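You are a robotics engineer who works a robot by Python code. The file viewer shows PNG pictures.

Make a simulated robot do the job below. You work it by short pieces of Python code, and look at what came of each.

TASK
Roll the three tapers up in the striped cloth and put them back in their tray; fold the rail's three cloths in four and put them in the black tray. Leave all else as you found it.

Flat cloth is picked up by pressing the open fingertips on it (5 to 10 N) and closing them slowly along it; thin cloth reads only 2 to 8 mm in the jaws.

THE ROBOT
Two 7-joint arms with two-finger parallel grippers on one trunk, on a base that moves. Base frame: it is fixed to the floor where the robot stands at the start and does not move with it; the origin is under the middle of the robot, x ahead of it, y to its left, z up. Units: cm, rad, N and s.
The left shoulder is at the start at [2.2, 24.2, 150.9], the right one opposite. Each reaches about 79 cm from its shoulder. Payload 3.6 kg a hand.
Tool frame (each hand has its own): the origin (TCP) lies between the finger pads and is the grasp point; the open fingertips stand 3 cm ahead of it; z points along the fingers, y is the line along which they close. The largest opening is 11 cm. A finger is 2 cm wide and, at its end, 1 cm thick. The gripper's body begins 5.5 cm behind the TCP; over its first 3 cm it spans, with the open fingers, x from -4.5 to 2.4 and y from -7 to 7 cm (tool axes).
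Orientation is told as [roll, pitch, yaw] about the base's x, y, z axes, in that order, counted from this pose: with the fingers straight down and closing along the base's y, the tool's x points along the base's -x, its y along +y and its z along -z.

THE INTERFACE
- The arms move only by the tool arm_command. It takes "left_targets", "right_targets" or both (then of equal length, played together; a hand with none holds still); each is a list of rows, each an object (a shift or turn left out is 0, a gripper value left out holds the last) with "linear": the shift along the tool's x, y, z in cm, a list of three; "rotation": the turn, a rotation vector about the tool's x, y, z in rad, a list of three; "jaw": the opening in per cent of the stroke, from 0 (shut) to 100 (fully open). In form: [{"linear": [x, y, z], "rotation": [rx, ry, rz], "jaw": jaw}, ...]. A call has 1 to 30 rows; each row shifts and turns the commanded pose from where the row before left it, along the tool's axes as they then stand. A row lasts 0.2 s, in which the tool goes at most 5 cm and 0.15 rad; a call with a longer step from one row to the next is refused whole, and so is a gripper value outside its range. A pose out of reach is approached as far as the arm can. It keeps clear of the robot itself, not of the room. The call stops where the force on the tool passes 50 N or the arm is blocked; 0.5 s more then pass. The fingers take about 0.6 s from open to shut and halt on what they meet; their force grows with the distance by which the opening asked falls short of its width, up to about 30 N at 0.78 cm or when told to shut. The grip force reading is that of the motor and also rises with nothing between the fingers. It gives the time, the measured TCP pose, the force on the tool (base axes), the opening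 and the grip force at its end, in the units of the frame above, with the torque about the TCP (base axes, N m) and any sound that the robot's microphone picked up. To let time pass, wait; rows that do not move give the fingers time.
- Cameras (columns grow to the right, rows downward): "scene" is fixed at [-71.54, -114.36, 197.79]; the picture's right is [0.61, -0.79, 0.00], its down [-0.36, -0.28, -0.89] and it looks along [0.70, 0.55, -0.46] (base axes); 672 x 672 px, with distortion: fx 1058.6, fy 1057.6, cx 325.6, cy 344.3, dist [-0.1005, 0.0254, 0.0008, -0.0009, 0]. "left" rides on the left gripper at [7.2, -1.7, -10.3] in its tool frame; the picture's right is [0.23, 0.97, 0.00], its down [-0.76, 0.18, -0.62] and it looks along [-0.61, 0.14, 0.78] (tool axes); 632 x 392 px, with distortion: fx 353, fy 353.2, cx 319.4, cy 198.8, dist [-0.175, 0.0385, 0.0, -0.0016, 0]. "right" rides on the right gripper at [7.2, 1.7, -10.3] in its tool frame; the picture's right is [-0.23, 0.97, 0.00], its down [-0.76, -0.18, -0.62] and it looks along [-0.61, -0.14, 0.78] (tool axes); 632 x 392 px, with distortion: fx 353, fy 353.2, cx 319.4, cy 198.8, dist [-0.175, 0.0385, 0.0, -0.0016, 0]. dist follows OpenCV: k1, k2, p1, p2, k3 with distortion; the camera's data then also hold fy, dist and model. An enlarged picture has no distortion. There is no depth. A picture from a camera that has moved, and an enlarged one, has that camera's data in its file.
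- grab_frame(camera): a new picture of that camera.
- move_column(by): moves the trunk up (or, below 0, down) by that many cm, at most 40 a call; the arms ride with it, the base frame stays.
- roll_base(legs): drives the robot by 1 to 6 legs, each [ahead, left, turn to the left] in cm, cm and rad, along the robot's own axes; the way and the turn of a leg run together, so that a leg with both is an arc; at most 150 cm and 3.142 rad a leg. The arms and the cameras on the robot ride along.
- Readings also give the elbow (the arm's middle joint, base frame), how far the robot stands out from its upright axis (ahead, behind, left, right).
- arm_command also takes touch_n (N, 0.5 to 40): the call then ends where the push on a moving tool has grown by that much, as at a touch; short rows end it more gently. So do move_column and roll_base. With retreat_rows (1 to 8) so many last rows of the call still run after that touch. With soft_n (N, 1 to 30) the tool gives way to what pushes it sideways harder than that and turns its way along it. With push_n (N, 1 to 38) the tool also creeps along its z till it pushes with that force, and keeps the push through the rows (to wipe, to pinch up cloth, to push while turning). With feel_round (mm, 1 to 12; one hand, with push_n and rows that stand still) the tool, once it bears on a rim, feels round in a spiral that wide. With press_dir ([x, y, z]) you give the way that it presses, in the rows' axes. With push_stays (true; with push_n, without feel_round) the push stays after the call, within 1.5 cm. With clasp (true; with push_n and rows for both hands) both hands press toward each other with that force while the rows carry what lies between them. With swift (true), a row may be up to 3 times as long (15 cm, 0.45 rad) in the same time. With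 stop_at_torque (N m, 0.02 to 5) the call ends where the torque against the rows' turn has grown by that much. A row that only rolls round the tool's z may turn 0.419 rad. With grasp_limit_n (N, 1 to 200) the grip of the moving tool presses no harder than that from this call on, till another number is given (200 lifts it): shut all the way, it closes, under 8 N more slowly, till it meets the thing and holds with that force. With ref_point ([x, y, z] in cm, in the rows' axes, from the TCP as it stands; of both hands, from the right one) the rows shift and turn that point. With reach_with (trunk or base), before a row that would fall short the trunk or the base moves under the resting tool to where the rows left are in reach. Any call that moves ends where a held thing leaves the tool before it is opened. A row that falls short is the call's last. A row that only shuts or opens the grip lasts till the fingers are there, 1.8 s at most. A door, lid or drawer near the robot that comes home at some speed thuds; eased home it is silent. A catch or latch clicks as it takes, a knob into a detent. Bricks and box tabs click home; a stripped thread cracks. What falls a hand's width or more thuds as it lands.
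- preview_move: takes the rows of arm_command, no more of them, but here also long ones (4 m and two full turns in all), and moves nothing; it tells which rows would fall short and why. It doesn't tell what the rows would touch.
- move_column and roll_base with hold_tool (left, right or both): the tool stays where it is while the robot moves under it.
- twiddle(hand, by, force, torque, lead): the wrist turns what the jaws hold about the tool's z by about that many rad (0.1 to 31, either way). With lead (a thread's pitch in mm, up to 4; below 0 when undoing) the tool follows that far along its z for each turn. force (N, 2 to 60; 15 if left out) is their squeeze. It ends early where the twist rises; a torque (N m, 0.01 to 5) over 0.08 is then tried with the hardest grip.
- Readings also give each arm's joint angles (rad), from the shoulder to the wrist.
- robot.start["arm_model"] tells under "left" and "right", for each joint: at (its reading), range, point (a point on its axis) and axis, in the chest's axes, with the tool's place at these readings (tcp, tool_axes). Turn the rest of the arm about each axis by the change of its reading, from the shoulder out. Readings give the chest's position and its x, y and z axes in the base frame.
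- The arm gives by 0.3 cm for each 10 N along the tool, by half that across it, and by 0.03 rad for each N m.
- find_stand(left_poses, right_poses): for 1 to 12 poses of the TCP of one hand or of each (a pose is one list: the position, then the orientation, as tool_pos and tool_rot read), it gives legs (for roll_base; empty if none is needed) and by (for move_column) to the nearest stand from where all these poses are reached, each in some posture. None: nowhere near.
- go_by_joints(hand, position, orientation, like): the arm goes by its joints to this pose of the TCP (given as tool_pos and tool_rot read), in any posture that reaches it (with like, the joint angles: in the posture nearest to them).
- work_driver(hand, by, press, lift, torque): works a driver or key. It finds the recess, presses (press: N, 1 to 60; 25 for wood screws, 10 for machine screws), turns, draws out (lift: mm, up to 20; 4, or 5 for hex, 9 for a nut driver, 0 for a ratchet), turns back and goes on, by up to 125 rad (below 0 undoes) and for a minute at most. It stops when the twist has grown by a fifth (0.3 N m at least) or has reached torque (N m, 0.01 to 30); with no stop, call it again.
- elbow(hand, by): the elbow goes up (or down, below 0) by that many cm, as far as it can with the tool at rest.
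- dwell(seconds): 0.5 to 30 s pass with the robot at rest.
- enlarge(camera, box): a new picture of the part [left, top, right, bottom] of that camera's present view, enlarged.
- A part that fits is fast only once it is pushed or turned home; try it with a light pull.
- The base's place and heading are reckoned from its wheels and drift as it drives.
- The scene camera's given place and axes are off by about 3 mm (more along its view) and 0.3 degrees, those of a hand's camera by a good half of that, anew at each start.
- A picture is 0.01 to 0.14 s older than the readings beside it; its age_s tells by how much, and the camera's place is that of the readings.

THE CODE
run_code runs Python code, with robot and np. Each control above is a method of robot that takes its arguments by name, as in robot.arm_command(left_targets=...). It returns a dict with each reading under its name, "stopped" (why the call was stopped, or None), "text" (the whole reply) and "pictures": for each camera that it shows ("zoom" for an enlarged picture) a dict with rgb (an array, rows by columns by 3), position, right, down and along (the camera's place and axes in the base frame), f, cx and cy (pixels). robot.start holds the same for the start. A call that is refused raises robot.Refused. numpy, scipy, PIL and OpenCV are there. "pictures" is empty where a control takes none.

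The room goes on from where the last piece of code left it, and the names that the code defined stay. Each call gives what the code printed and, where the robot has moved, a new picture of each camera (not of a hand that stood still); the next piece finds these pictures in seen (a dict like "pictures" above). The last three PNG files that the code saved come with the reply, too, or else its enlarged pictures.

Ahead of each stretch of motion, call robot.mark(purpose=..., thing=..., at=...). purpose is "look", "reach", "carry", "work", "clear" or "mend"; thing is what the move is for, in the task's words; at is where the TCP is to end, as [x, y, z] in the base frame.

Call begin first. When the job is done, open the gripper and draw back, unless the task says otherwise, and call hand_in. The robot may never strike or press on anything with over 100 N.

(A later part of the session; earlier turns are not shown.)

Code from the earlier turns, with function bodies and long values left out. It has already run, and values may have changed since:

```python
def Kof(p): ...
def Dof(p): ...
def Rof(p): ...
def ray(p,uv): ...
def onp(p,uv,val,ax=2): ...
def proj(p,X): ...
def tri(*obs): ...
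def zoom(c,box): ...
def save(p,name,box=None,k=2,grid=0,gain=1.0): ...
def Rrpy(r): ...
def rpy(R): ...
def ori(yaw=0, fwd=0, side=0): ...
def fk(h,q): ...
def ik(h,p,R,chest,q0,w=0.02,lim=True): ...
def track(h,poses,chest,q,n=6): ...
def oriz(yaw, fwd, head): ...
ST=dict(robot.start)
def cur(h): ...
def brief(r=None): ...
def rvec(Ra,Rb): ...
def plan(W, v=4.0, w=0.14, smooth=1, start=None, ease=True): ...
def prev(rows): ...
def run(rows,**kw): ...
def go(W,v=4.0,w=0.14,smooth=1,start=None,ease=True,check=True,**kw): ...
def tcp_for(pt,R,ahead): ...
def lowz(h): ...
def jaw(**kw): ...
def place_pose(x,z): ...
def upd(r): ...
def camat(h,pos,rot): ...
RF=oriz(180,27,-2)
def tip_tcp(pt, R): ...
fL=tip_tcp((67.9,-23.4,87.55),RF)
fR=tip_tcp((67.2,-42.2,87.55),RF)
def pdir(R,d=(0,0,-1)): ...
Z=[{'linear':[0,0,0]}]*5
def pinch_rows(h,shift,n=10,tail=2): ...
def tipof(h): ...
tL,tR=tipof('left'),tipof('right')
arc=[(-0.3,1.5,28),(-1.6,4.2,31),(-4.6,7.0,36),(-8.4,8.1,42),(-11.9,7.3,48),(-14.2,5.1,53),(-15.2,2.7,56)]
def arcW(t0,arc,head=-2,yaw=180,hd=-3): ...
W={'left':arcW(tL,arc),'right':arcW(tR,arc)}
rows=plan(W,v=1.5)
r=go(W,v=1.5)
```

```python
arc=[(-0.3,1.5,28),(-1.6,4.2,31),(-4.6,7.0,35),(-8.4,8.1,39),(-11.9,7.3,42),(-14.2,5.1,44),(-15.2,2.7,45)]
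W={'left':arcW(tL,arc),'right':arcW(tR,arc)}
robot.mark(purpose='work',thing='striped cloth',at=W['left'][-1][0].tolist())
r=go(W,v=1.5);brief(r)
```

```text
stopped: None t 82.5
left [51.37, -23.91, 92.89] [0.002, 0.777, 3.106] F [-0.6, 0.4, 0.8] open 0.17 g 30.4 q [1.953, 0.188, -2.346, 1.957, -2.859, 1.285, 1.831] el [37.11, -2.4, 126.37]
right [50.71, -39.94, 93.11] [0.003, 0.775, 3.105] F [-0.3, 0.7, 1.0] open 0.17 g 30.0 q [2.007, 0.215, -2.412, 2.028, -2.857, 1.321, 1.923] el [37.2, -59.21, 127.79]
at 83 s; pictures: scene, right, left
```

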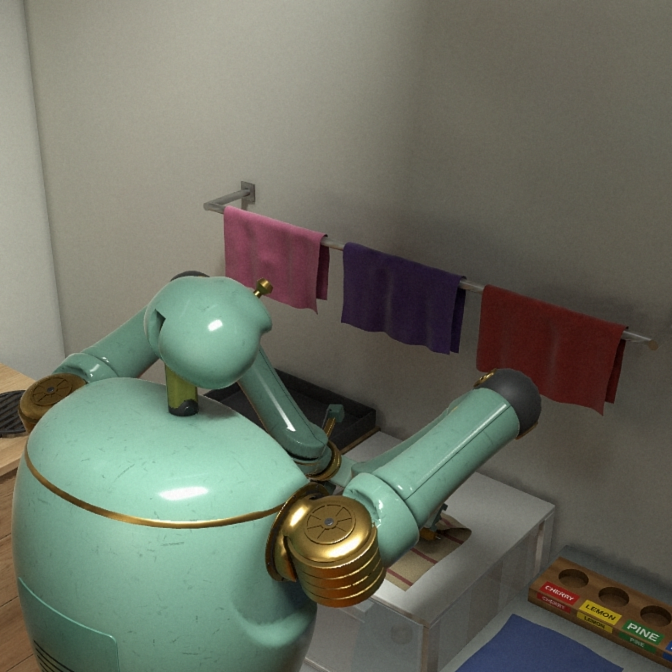

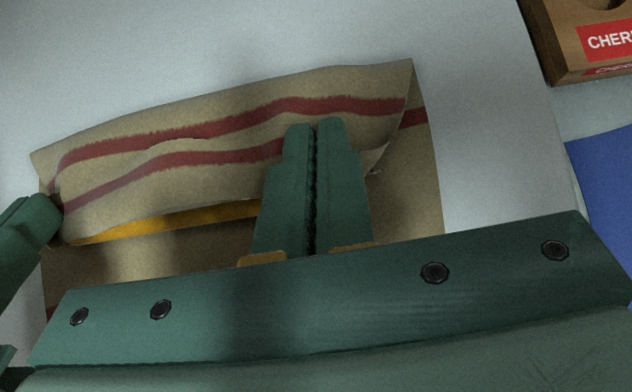

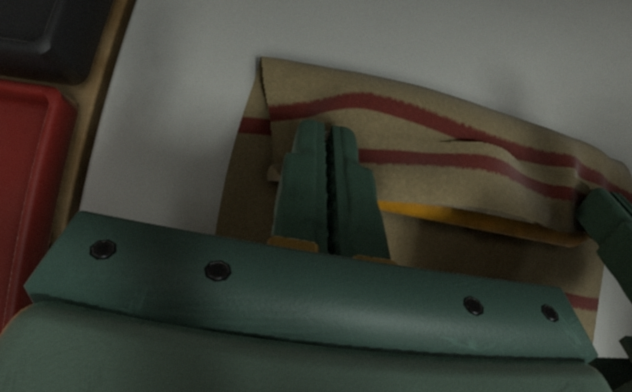

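```python
a=zoom('left',[200,30,632,300]);b=zoom('right',[0,30,460,290]);c=zoom('scene',[380,480,500,600])
```

```text
at 83 s; pictures: 099_zoom.png, 100_zoom.png, 101_zoom.png
```

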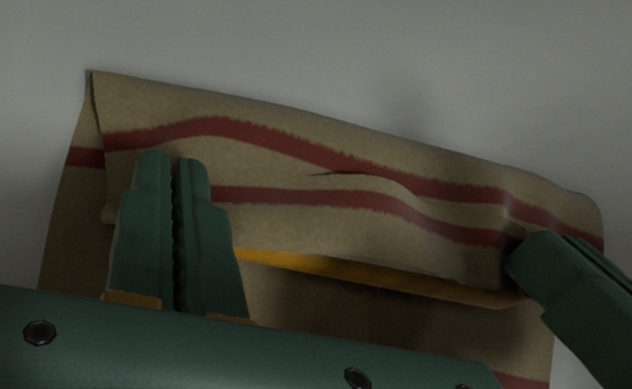

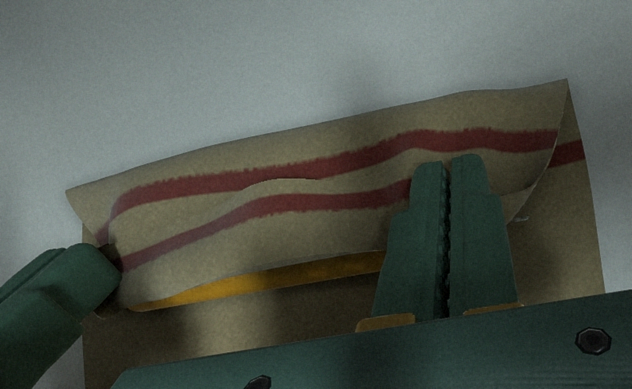

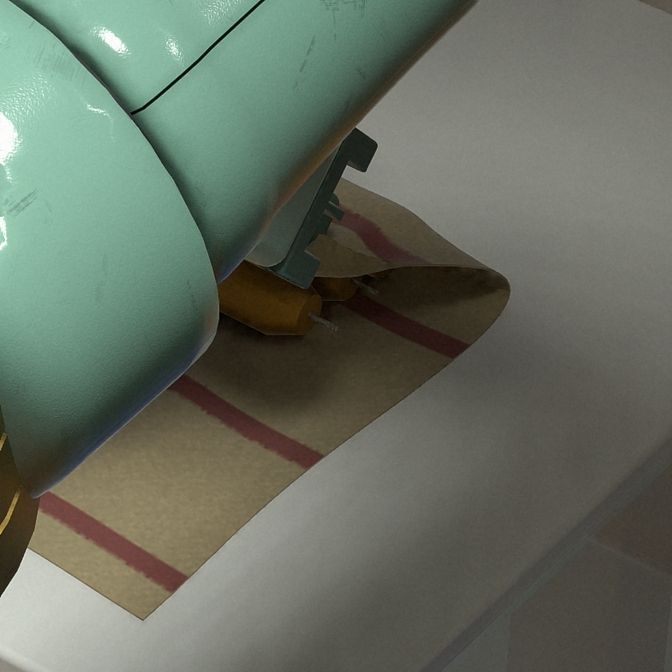

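```python
print('hem edge peak',*tri((a,(365,174)),(b,(285,178))))
print('hem stripe bend',*tri((a,(385,201)),(b,(262,207))))
print('rear fold left',*tri((a,(90,70)),(b,(66,190))))
print('rear fold right',*tri((b,(568,79)),(c,(508,287))))
print('wick front',*tri((b,(526,218)),(c,(335,327))))
for z in (89.6,90.2): print('fold',onp(a,(350,258),z),onp(b,(270,269),z))
print('front taper near side',onp(a,(350,279),88.7),onp(b,(270,288),88.7))
print('rear mid',onp(a,(340,114),89),onp(b,(300,129),89))
print('2nd wick',onp(c,(376,291),88.7),'near right corner',onp(c,(143,619),87.7))
print(tipof('left'),tipof('right'))
```

```text
hem edge peak [ 55.3  -32.66  89.43] [0.13, 0.13]
hem stripe bend [ 53.73 -32.44  91.13] [0.15, 0.15]
rear fold left [ 57.84 -20.71  88.7 ] [0.09, 0.09]
rear fold right [ 56.78 -45.47  88.57] [0.24, 0.24]
wick front [ 51.34 -42.57  89.1 ] [0.3, 0.3]
fold [ 51.75 -32.19  89.6 ] [ 51.39 -31.46  89.6 ]
fold [ 51.66 -31.81  90.2 ] [ 51.28 -31.83  90.2 ]
front taper near side [ 50.98 -32.84  88.7 ] [ 50.71 -30.76  88.7 ]
rear mid [ 58.08 -31.58  89.  ] [ 57.37 -33.52  89.  ]
2nd wick [ 54.28 -42.56  88.7 ] near right corner [ 38.47 -44.74  87.7 ]
[ 52.76 -23.97  90.05] [ 52.09 -40.    90.27]
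at 83 s; pictures: none, as the robot has not moved
```

```python
tL,tR=tipof('left'),tipof('right')
arc=[(-1.6,0.1,42),(-3.1,-0.7,39)]
W={'left':arcW(tL,arc),'right':arcW(tR,arc)}
r=go(W,v=0.7);brief(r)
a=zoom('left',[200,30,632,300]);b=zoom('right',[0,30,460,290]);c=zoom('scene',[380,480,500,600])
```

```text
stopped: None t 84.2
left [48.45, -23.7, 92.34] [0.0, 0.682, 3.103] F [-0.3, 0.6, 2.1] open 0.17 g 30.1 q [1.955, 0.206, -2.325, 2.019, -2.779, 1.283, 1.803] el [36.99, -1.79, 126.5]
right [47.85, -39.84, 92.7] [-0.004, 0.684, 3.11] F [-1.3, 0.2, 3.9] open 0.17 g 30.8 q [2.016, 0.229, -2.396, 2.091, -2.782, 1.295, 1.915] el [37.0, -59.69, 128.17]
at 84 s; pictures: scene, right, left, 104_zoom.png, 105_zoom.png, 106_zoom.png
```

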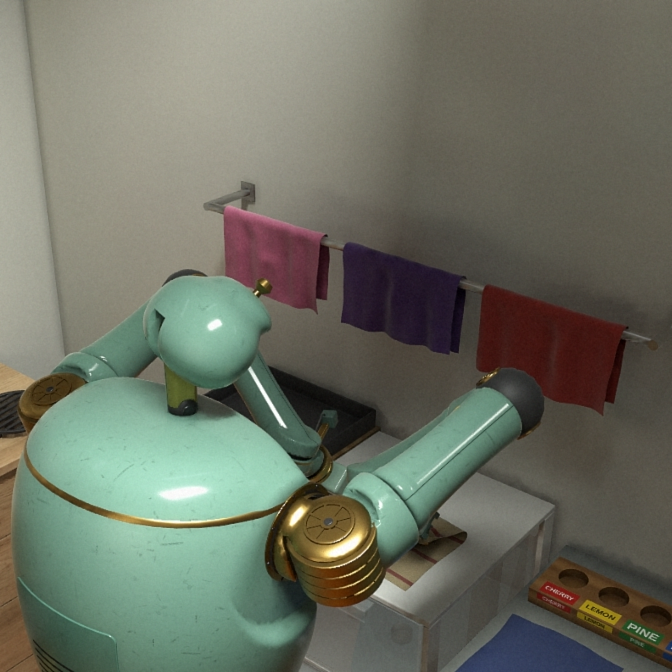

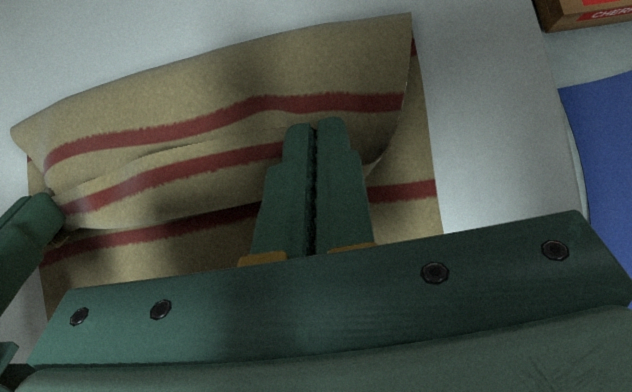

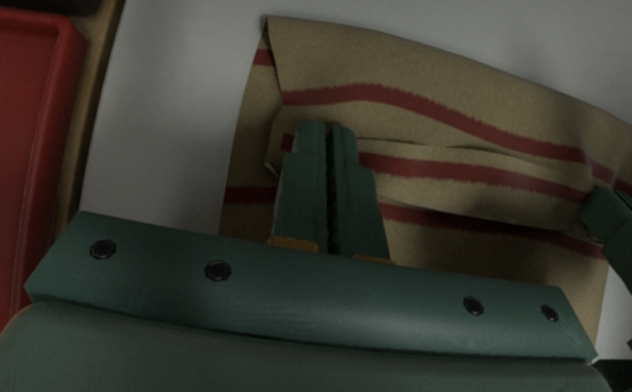

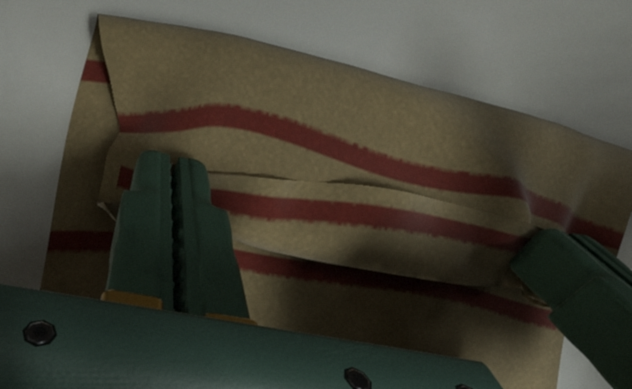

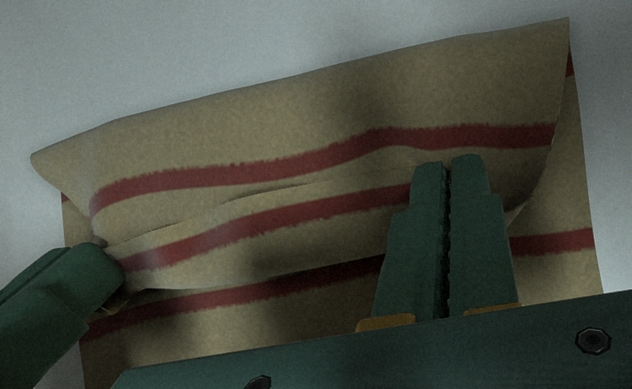

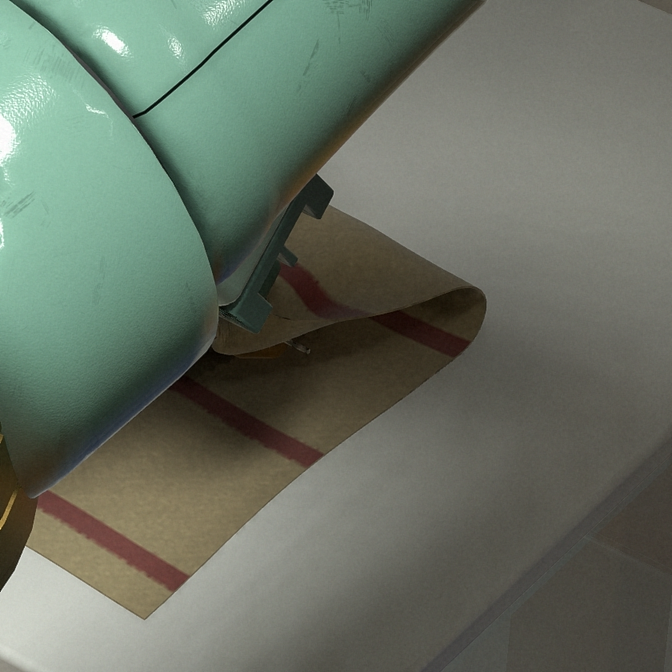

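```python
print('wick',onp(c,(310,352),88.75),'rear fold',*tri((b,(570,17)),(c,(484,297))),*tri((a,(98,15)),(b,(30,155))))
print('fold',onp(a,(370,272),89.5),onp(b,(270,280),89.5),'edge',onp(a,(370,184),90.2),onp(b,(280,186),90.2))
pl,Rl=cur('left');pr,Rr=cur('right')
robot.mark(purpose='clear',thing='striped cloth',at=(pl+[-2,2,7]).tolist())
R2=oriz(180,28,-2)
r=go({'left':[(pl+[0,0.2,0.4],Rl,0.8,0.3),(pl+[-0.6,1.3,0.7],Rl,3.4,0.4),(pl+[-2,1.6,2.5],Rl,3.4,1.5),(pl+[-1,1.8,7],R2,3.4,2.5)],
      'right':[(pr+[0,-0.2,0.4],Rr,0.8),(pr+[-0.6,-1.3,0.7],Rr,3.4),(pr+[-2,-1.6,2.5],Rr,3.4),(pr+[-1,-1.8,7],R2,3.4)]},ease=False);brief(r)
a=zoom('left',[200,0,632,300]);b=zoom('right',[0,0,460,290]);c=zoom('scene',[380,480,500,600])
```

```text
wick [ 50.48 -42.61  88.75] rear fold [ 55.28 -45.52  89.11] [0.23, 0.23] [ 55.85 -20.66  89.29] [0.12, 0.12]
fold [ 48.07 -32.6   89.5 ] [ 47.68 -31.41  89.5 ] edge [ 51.37 -31.65  90.2 ] [ 51.19 -33.05  90.2 ]
stopped: None t 86.5
left [47.57, -21.92, 99.32] [0.005, 0.489, 3.114] F [-0.1, 0.5, 0.2] open 3.5 g 0.1 q [2.149, 0.347, -2.217, 2.07, -2.293, 1.176, 1.496] el [34.4, 2.21, 132.0]
right [46.88, -41.67, 99.51] [0.0, 0.487, 3.107] F [-0.1, 1.0, -0.3] open 3.5 g 0.1 q [2.224, 0.382, -2.3, 2.142, -2.286, 1.152, 1.597] el [33.9, -64.1, 133.79]
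at 86 s; pictures: scene, right, left, 110_zoom.png, 111_zoom.png, 112_zoom.png
```

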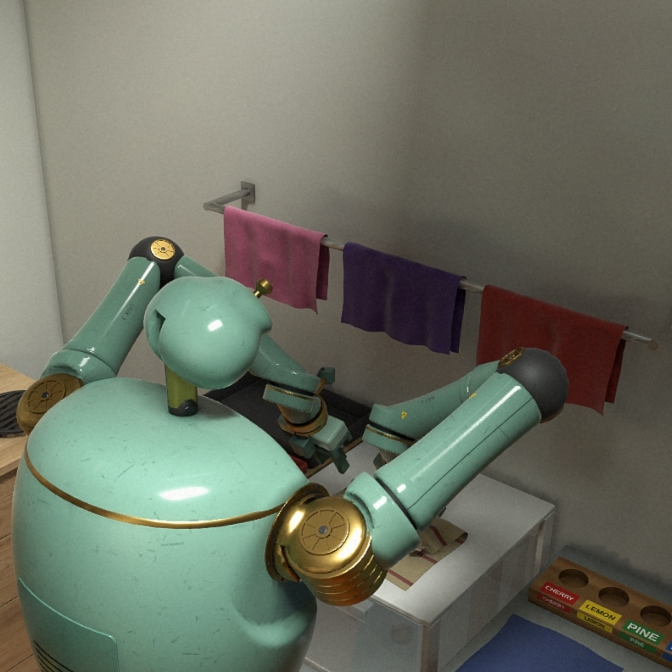

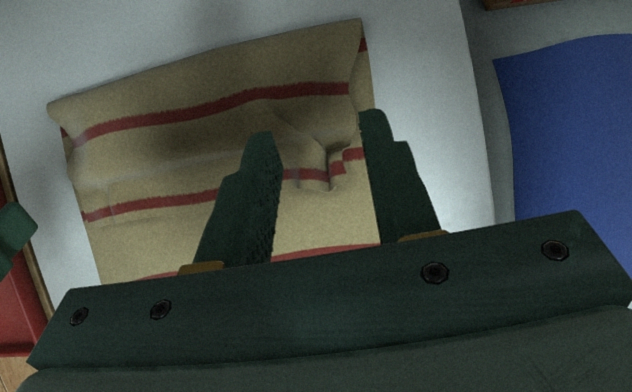

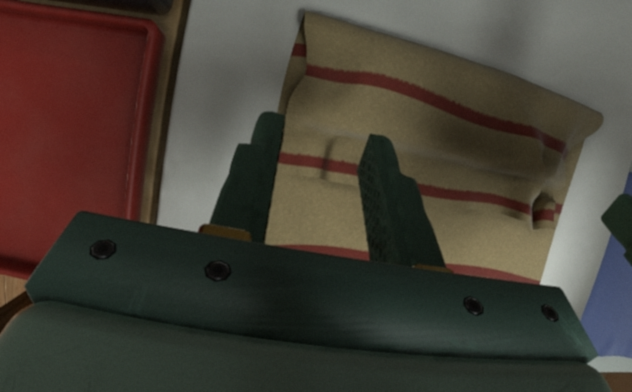

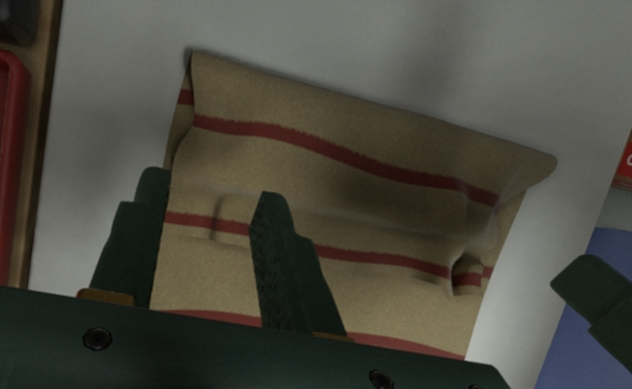

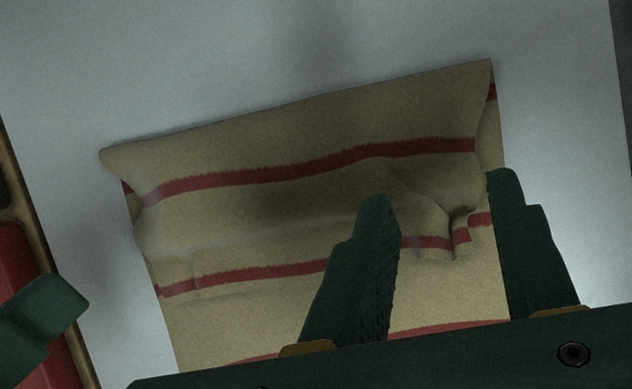

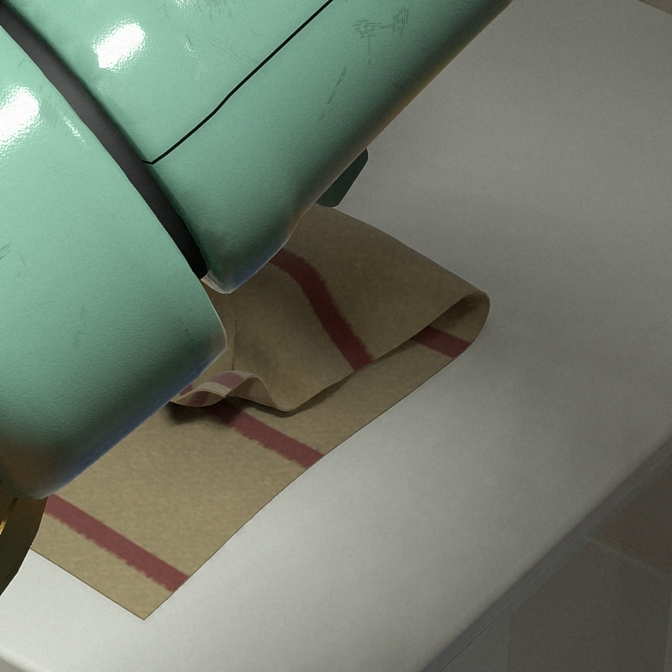

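```python
print('pleat tip',*tri((a,(455,296)),(b,(455,260))))
for P,uvs in [(a,[(370,258),(370,281),(370,243),(370,165),(370,100)]),(b,[(280,273),(283,290),(280,176),(280,108)])]:
    print([onp(P,uv,z)[:2] for uv,z in zip(uvs,(87.9,87.9,87.9,89.9,89.2))])
RV=oriz(180,0,-3)
sL=np.array([50.9,-32.8,93.9])
RK=oriz(180,62,80)
W={'left':[((49.5,-26,99),oriz(180,12,-3),7),(sL+[0,0,2],RV,10),(sL,RV,10)],'right':[((46,-54,100),oriz(180,40,40),6),((46,-59,96),oriz(180,58,74),9),((46,-60,95),RK,9)]}
print(prev(plan(W)))
```

```text
pleat tip [ 45.06 -40.81  89.09] [0.27, 0.27]
[array([ 46.86, -34.71]), array([ 45.28, -35.14]), array([ 47.87, -34.44]), array([ 52.56, -32.03]), array([ 56.31, -31.43])]
[array([ 46.3 , -29.09]), array([ 45.14, -28.92]), array([ 52.27, -31.09]), array([ 55.48, -33.28])]
every row is in reach
at 86 s; pictures: scene
```

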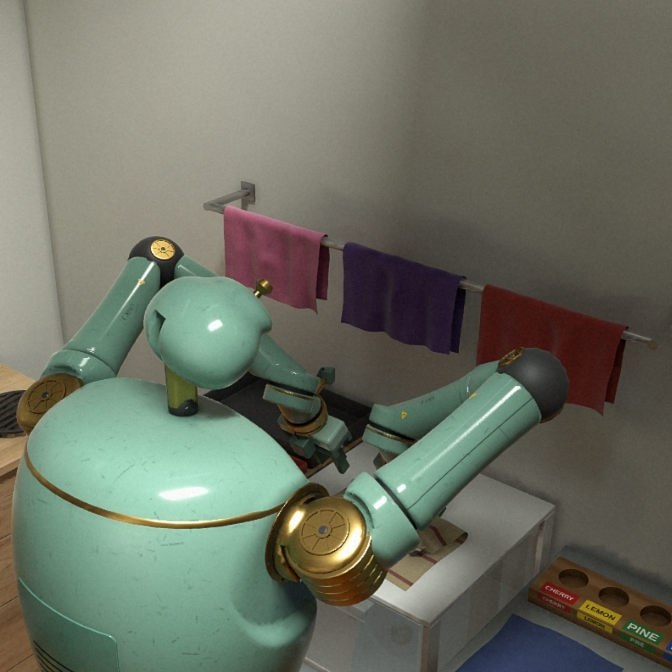

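```python
robot.mark(purpose='reach',thing='striped cloth with the tapers',at=sL.tolist())
r=go(W);brief(r)
r=go({'left':[(sL-[0,0,1.6],RV)]},v=0.2,ease=False,touch_n=3);brief(r)
```

```text
stopped: None t 89.6
left [50.87, -32.78, 93.9] [-0.005, -0.002, 3.087] F [0.0, -0.2, 0.0] open 10.01 g 0.1 q [1.861, -0.033, -2.094, 1.248, -1.604, 1.346, 0.719] el [37.49, -9.69, 124.2]
right [45.97, -60.03, 95.06] [-0.007, 1.087, -1.756] F [1.7, 1.6, -2.3] open 8.99 g 0.0 q [1.585, 1.274, -1.974, 1.641, -0.572, 1.007, -2.112] el [18.82, -83.7, 118.09]
stopped: stopped in row 7 (left hand): the force on the tool changed by as much as was asked; the commanded pose now lies on the row's line, as far along as the tool got t 91.5
left [50.82, -32.77, 92.9] [-0.003, -0.002, 3.089] F [0.0, -0.6, 2.0] open 10.01 g 0.0 q [1.84, -0.037, -2.1, 1.241, -1.611, 1.33, 0.728] el [37.61, -9.81, 123.49]
right [45.95, -60.03, 95.05] [-0.007, 1.085, -1.757] F [2.1, 1.8, -2.3] open 8.99 g 0.0 q [1.587, 1.274, -1.974, 1.642, -0.574, 1.004, -2.11] el [18.79, -83.7, 118.19]
at 92 s; pictures: scene, right, left
```

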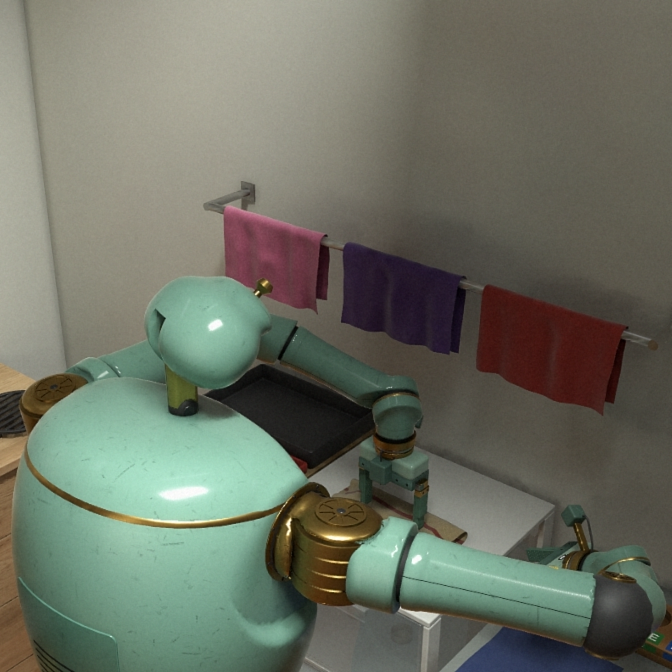

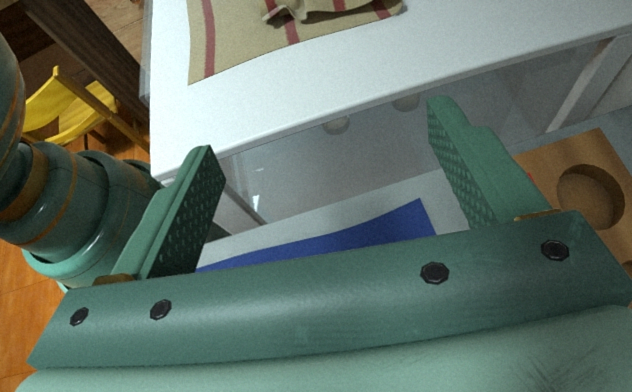

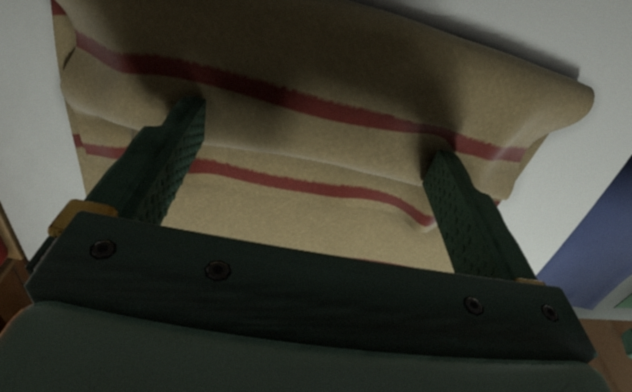

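```python
ux=np.array([np.cos(np.radians(-3)),np.sin(np.radians(-3)),0])
RK=oriz(180,80,86)
r=go({'right':[((46,-59,96),RK)]})
p,R=cur('left')
robot.mark(purpose='work',thing='striped cloth with the tapers',at=(p+ux*5).tolist())
rows=plan({'left':[(p+ux*5,RV)]},v=0.6)
rows['left_targets']=[{'linear':[0,0,0]}]+rows['left_targets']
r=run(rows,push_n=4);brief(r)
b=zoom('right',[150,0,470,200])
```

```text
stopped: None t 95.3
left [55.87, -33.05, 92.9] [0.0, -0.002, 3.091] F [-0.3, 0.4, 3.6] open 10.01 g 0.7 q [1.766, -0.138, -2.107, 0.887, -1.56, 1.428, 0.459] el [37.2, -12.9, 121.19]
right [46.02, -59.04, 96.01] [-0.004, 1.398, -1.649] F [2.2, 2.4, -2.2] open 8.99 g 0.0 q [1.391, 1.175, -1.861, 1.447, -0.372, 1.356, -2.519] el [20.88, -82.4, 115.38]
at 95 s; pictures: scene, right, left, 124_zoom.png
```

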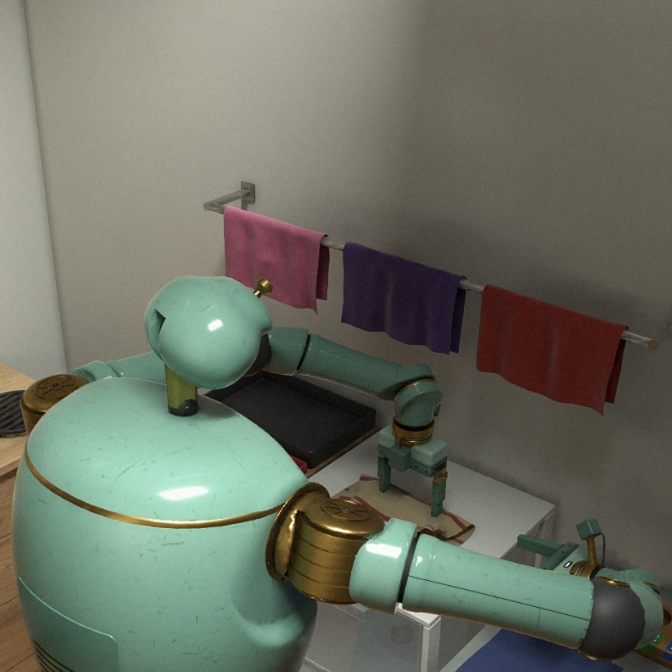

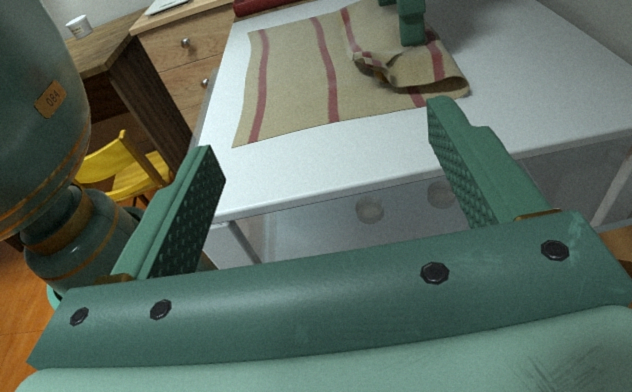

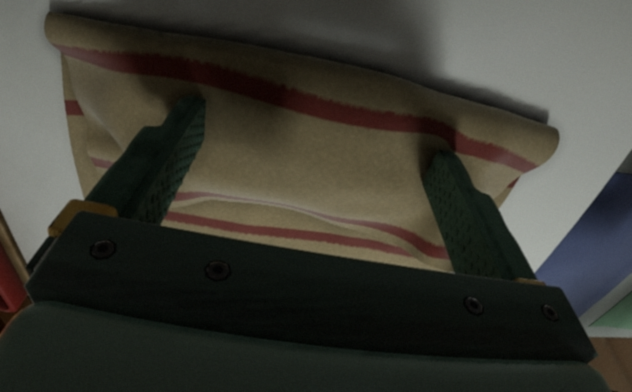

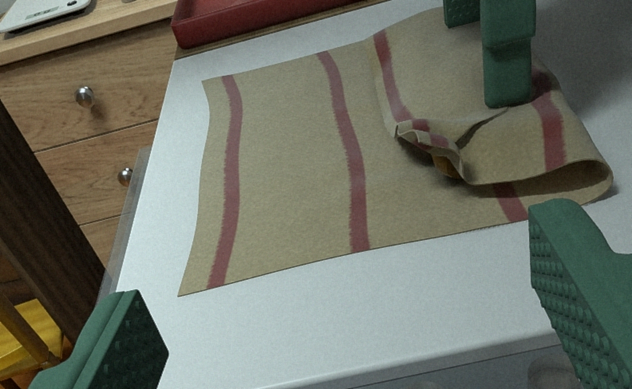

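```python
b=zoom('right',[325,0,485,105]);c=zoom('scene',[335,460,485,560]);a=zoom('left',[40,100,560,290])
```

```text
at 95 s; pictures: 126_zoom.png, 127_zoom.png, 128_zoom.png
```

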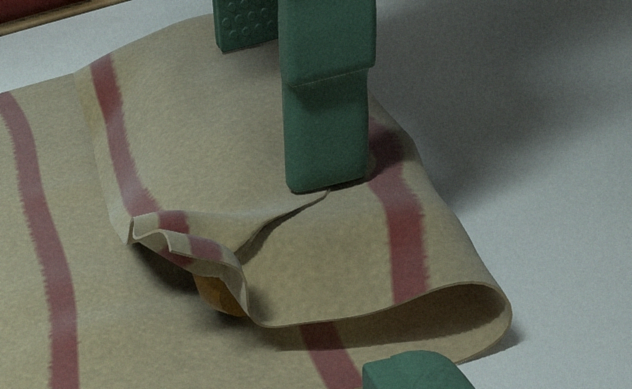

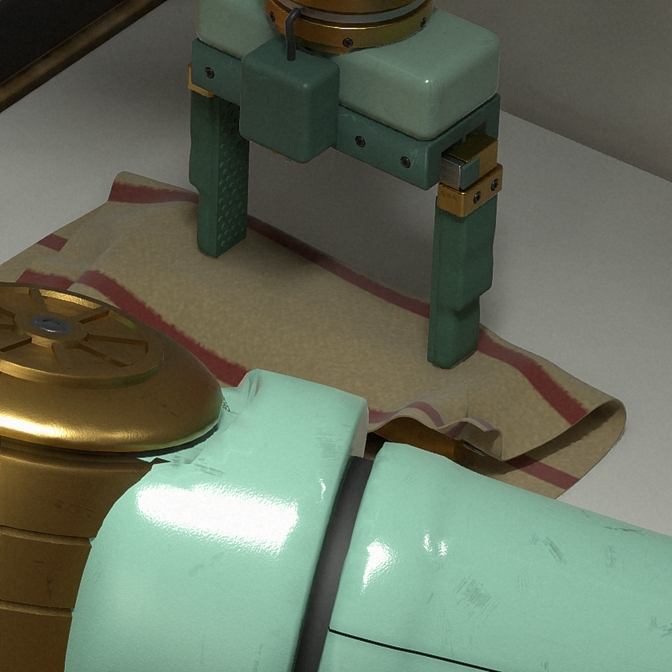

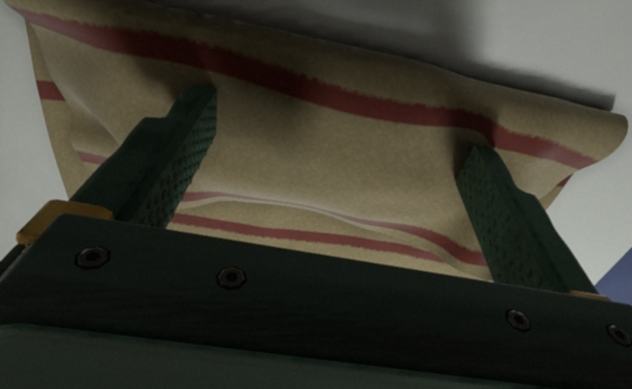

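```python
def stroke(d,push=4,v=0.6,lead=0,R=None):
    p,_=cur('left');rows=plan({'left':[(p-ux*d,RV if R is None else R)]},v=v)
    rows['left_targets']=[{'linear':[0,0,0]}]*lead+rows['left_targets']
    robot.mark(purpose='work',thing='striped cloth with the tapers',at=(p-ux*d).tolist())
    return run(rows,push_n=push)
r=stroke(5);brief(r)
b=zoom('right',[280,0,460,118]);c=zoom('scene',[335,460,485,560])
```

```text
stopped: None t 97.8
left [50.86, -32.81, 92.9] [0.0, 0.0, 3.089] F [-0.1, -0.4, 3.5] open 10.01 g 0.1 q [1.838, -0.035, -2.096, 1.239, -1.614, 1.33, 0.728] el [37.63, -9.81, 123.4]
right [46.0, -59.04, 96.02] [-0.004, 1.398, -1.649] F [2.1, 2.3, -2.1] open 8.99 g 0.0 q [1.391, 1.175, -1.861, 1.447, -0.372, 1.356, -2.519] el [20.88, -82.4, 115.38]
at 98 s; pictures: scene, left, 130_zoom.png, 131_zoom.png
```

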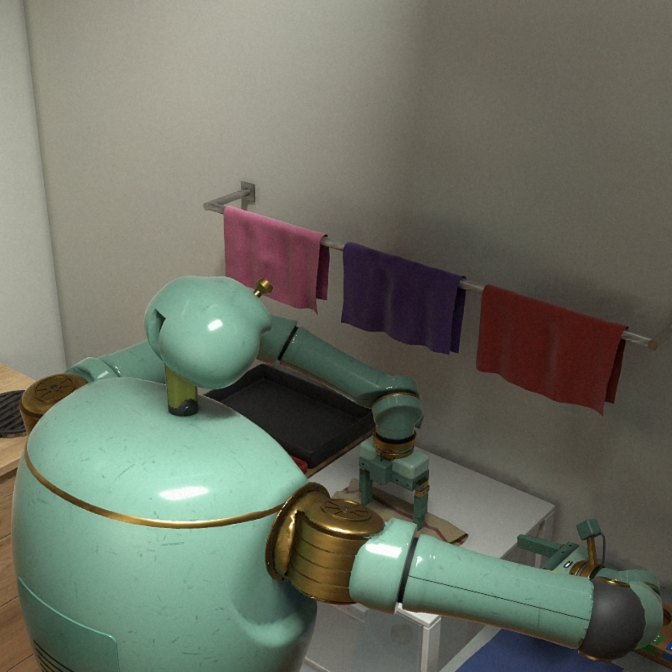

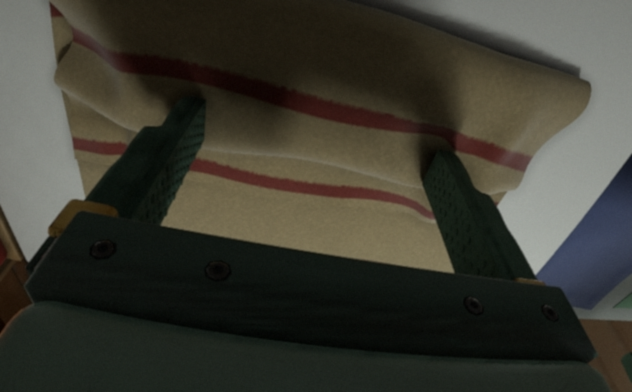

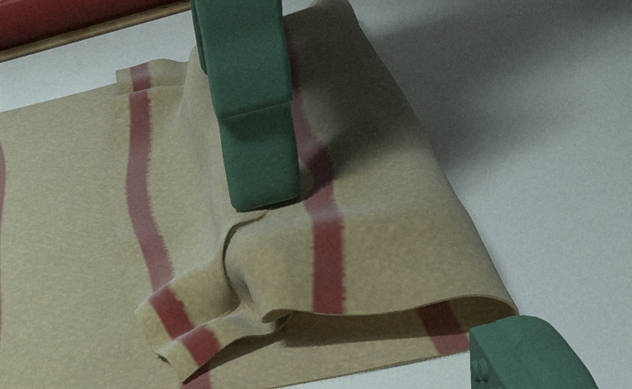

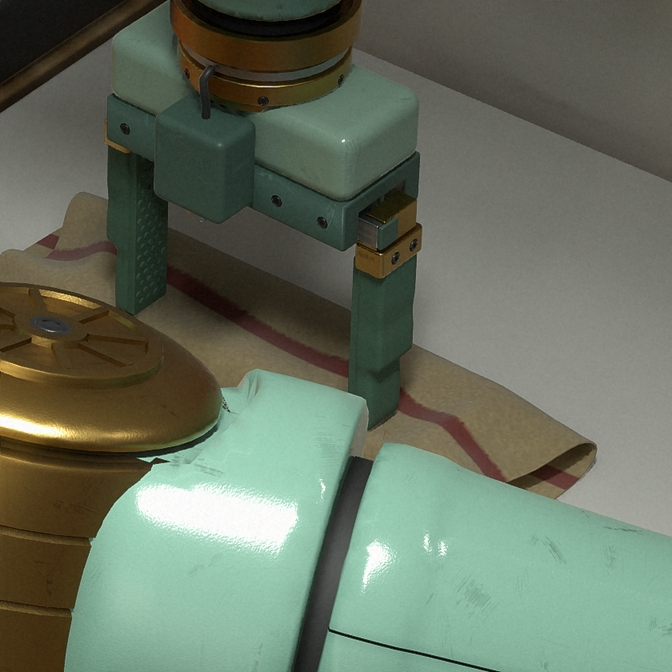

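```python
r=stroke(-7,v=0.8);brief(r)
b=zoom('right',[320,0,500,118]);c=zoom('scene',[335,460,485,560])
```

```text
stopped: None t 100.3
left [57.84, -33.18, 92.89] [-0.003, 0.0, 3.089] F [0.1, 0.4, 3.4] open 10.01 g 0.3 q [1.721, -0.209, -2.115, 0.684, -1.55, 1.489, 0.321] el [36.68, -15.09, 119.8]
right [46.02, -59.04, 96.02] [-0.004, 1.398, -1.649] F [2.2, 2.4, -2.1] open 8.99 g 0.1 q [1.391, 1.175, -1.861, 1.447, -0.372, 1.356, -2.519] el [20.88, -82.4, 115.38]
at 100 s; pictures: scene, left, 134_zoom.png, 135_zoom.png
```

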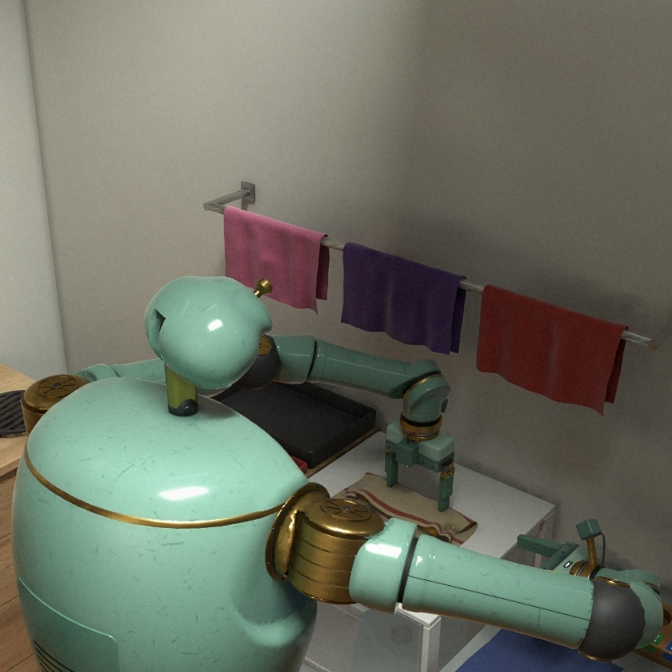

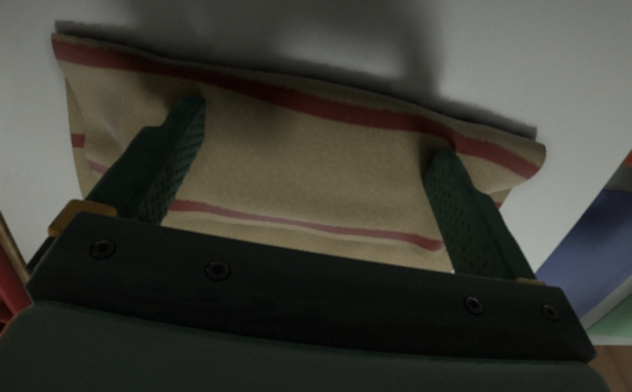

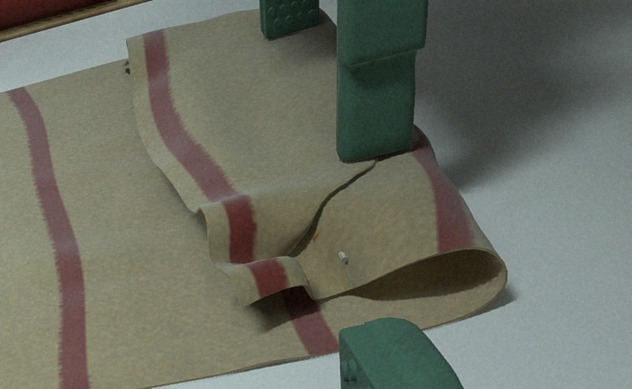

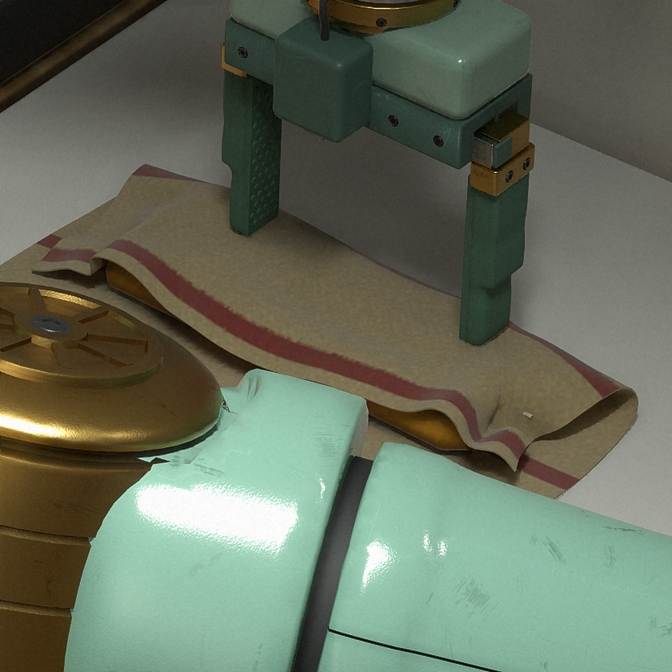

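```python
print('taper',onp(c,(440,437),88.7),onp(c,(130,283),88.7),'edge',onp(c,(300,372),88.6),onp(c,(180,300),89.6),'rear',onp(c,(635,405),89),onp(c,(143,165),89.8))
RN=oriz(180,10,-2)
nL=tip_tcp((38.6,-21.7,87.55),RN);nR=tip_tcp((38.2,-40.9,87.9),RN)
p,R=cur('left');pr,Rr=cur('right')
W={'left':[(p+[0,0,3],RV,10,2),(nL+[6,-2,7],oriz(180,5,-2),6),(nL+[0,0,5],RN,4.4)],
   'right':[(pr+[0,0,1.5],oriz(180,74,80),9),(nR+[4,-6,8],oriz(180,25,20),6),(nR+[0,0,5],RN,4.4)]}
robot.mark(purpose='reach',thing='striped cloth',at=nL.tolist())
r=go(W);brief(r)
```

```text
taper [ 52.74 -40.74  88.7 ] [ 53.59 -25.71  88.7 ] edge [ 52.99 -34.22  88.6 ] [ 52.83 -28.65  89.6 ] rear [ 58.61 -45.71  89.  ] [ 59.27 -22.21  89.8 ]
stopped: None t 104.9
left [39.1, -21.65, 95.38] [0.009, 0.174, 3.107] F [0.0, 0.1, 0.1] open 4.3 g 0.1 q [2.075, 0.375, -2.187, 2.168, -2.053, 1.178, 1.414] el [35.03, 2.99, 129.7]
right [38.58, -40.86, 95.98] [0.003, 0.173, 3.108] F [0.4, 0.7, 0.1] open 4.3 g 0.1 q [1.902, 0.524, -1.988, 2.218, -2.231, 1.48, 1.34] el [35.21, -67.79, 124.9]
at 105 s; pictures: scene, right, left
```

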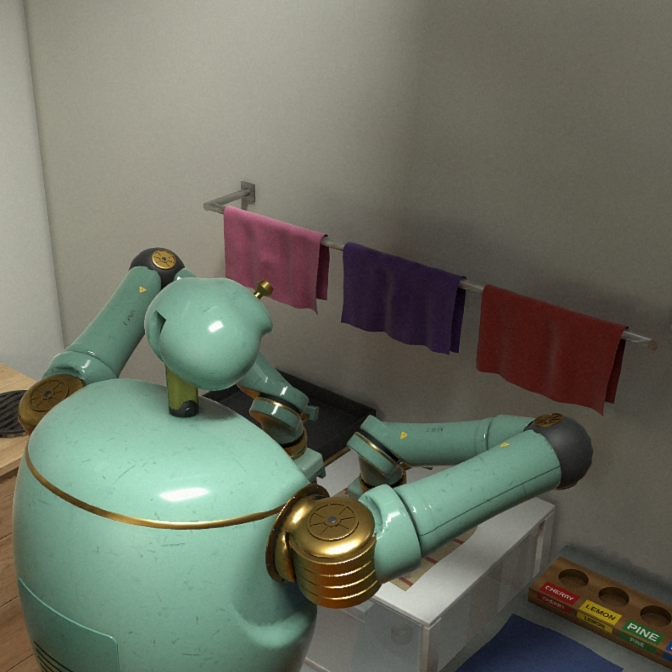

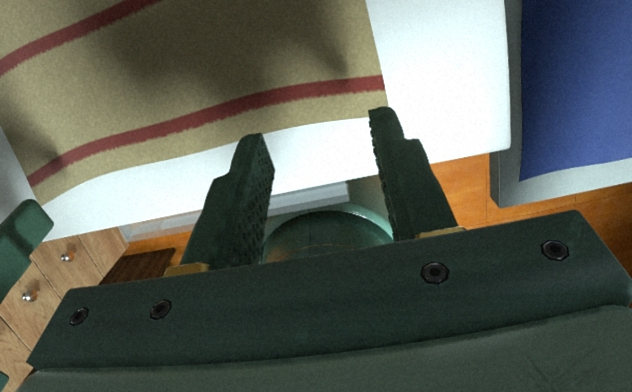

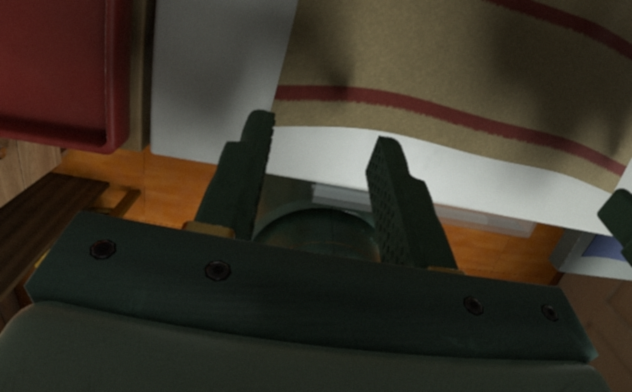

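```python
PL,PR=seen['left'],seen['right']
for uv in [(272,126),(283,70),(310,126),(345,126),(380,131),(460,151)]: print('L',onp(PL,uv,87.6))
for uv in [(388,114),(381,70),(345,119),(305,125),(270,132),(180,158)]: print('R',onp(PR,uv,87.9))
```

```text
L [ 38.41 -19.44  87.6 ]
L [ 41.57 -19.59  87.6 ]
L [ 38.77 -21.54  87.6 ]
L [ 39.11 -23.49  87.6 ]
L [ 39.19 -25.55  87.6 ]
L [ 38.93 -30.82  87.6 ]
R [ 37.89 -44.38  87.9 ]
R [ 40.39 -44.46  87.9 ]
R [ 38.18 -41.94  87.9 ]
R [ 38.4  -39.64  87.9 ]
R [ 38.51 -37.54  87.9 ]
R [ 38.4 -31.5  87.9]
at 105 s; pictures: none, as the robot has not moved
```

```python
nL=tip_tcp((39.75,-22.4,87.55),RN);nR=tip_tcp((39.05,-41.45,87.9),RN)
r=go({'left':[(nL+[0,0,0.5],RN,3.8)],'right':[(nR+[0,0,0.5],RN,3.8)]},v=2)
Z=[{'linear':[0,0,0]}]*4
r=upd(robot.arm_command(left_targets=Z,right_targets=Z,push_n=7,press_dir=pdir(RN)));brief(r);print(ST['left_torque'],ST['right_torque'],lowz('left'),lowz('right'))
assert ST['left_force'][2]>3 and ST['right_force'][2]>3
robot.mark(purpose='work',thing='striped cloth',at=(nL+[0,-1.5,0]).tolist())
r=upd(robot.arm_command(left_targets=pinch_rows('left',[-0.05,-1.5,0]),right_targets=pinch_rows('right',[0.05,1.5,0]),push_n=7,press_dir=pdir(RN),grasp_limit_n=25));brief(r)
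```

```text
stopped: None t 107.5
left [40.18, -22.4, 90.87] [0.001, 0.178, 3.105] F [0.2, -0.5, 8.8] open 3.67 g 0.1 q [1.955, 0.307, -2.241, 2.058, -2.143, 1.124, 1.457] el [36.29, 1.11, 126.69]
right [39.51, -41.42, 91.03] [-0.003, 0.18, 3.109] F [0.1, 0.0, 9.3] open 3.6 g 1.0 q [1.78, 0.518, -2.056, 2.142, -2.351, 1.401, 1.363] el [35.5, -67.7, 121.7]
[0.06, -0.04, 0.0] [-0.07, 0.06, 0.01] 87.7375503890553 87.89118835546671
stopped: None t 110.1
left [40.12, -23.8, 90.88] [-0.002, 0.176, 3.107] F [-0.4, 1.5, 6.3] open 0.17 g 23.1 q [1.944, 0.265, -2.218, 2.032, -2.128, 1.143, 1.464] el [36.69, -0.21, 126.48]
right [39.5, -40.07, 91.03] [0.002, 0.18, 3.114] F [0.1, -0.8, 6.6] open 0.17 g 30.5 q [1.773, 0.471, -2.04, 2.119, -2.347, 1.417, 1.374] el [36.09, -66.39, 121.6]
at 110 s; pictures: scene, right, left
```

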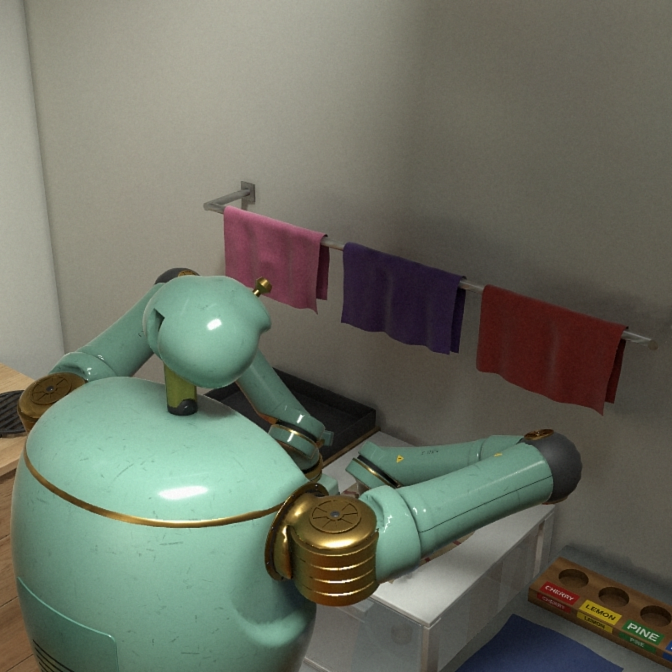

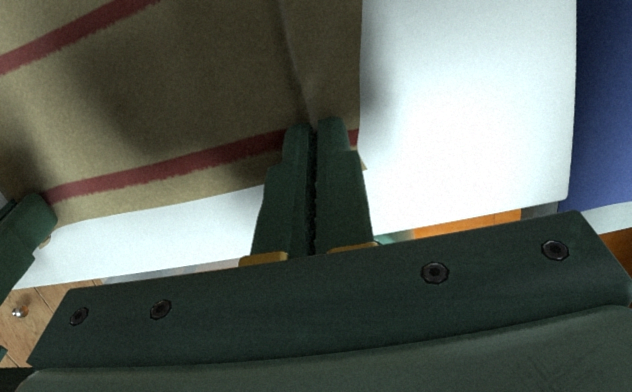

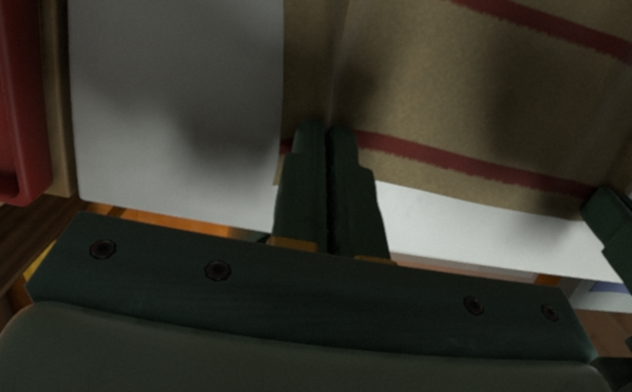

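```python
tL,tR=tipof('left'),tipof('right')
arc=[(0.5,2,10),(2.3,5.5,10),(6.4,8.8,10),(11.6,9.5,10),(14,8.9,10)]
W={'left':arcW(tL,arc),'right':arcW(tR,arc)}
robot.mark(purpose='work',thing='striped cloth',at=(tL+[21,-1,6]).tolist())
r=go(W,v=1.5);brief(r)
c=zoom('scene',[335,430,505,570])
```

```text
stopped: None t 113.4
left [54.13, -24.61, 99.49] [-0.004, 0.176, 3.108] F [-0.1, 0.1, 0.0] open 0.17 g 23.6 q [2.009, 0.223, -2.098, 1.501, -1.74, 1.278, 0.799] el [36.4, -1.7, 128.8]
right [53.63, -40.82, 99.58] [-0.002, 0.171, 3.105] F [0.0, 0.4, -0.1] open 0.17 g 29.9 q [1.895, 0.428, -1.92, 1.62, -1.99, 1.468, 0.808] el [36.21, -65.01, 125.6]
at 114 s; pictures: scene, right, left, 147_zoom.png
```

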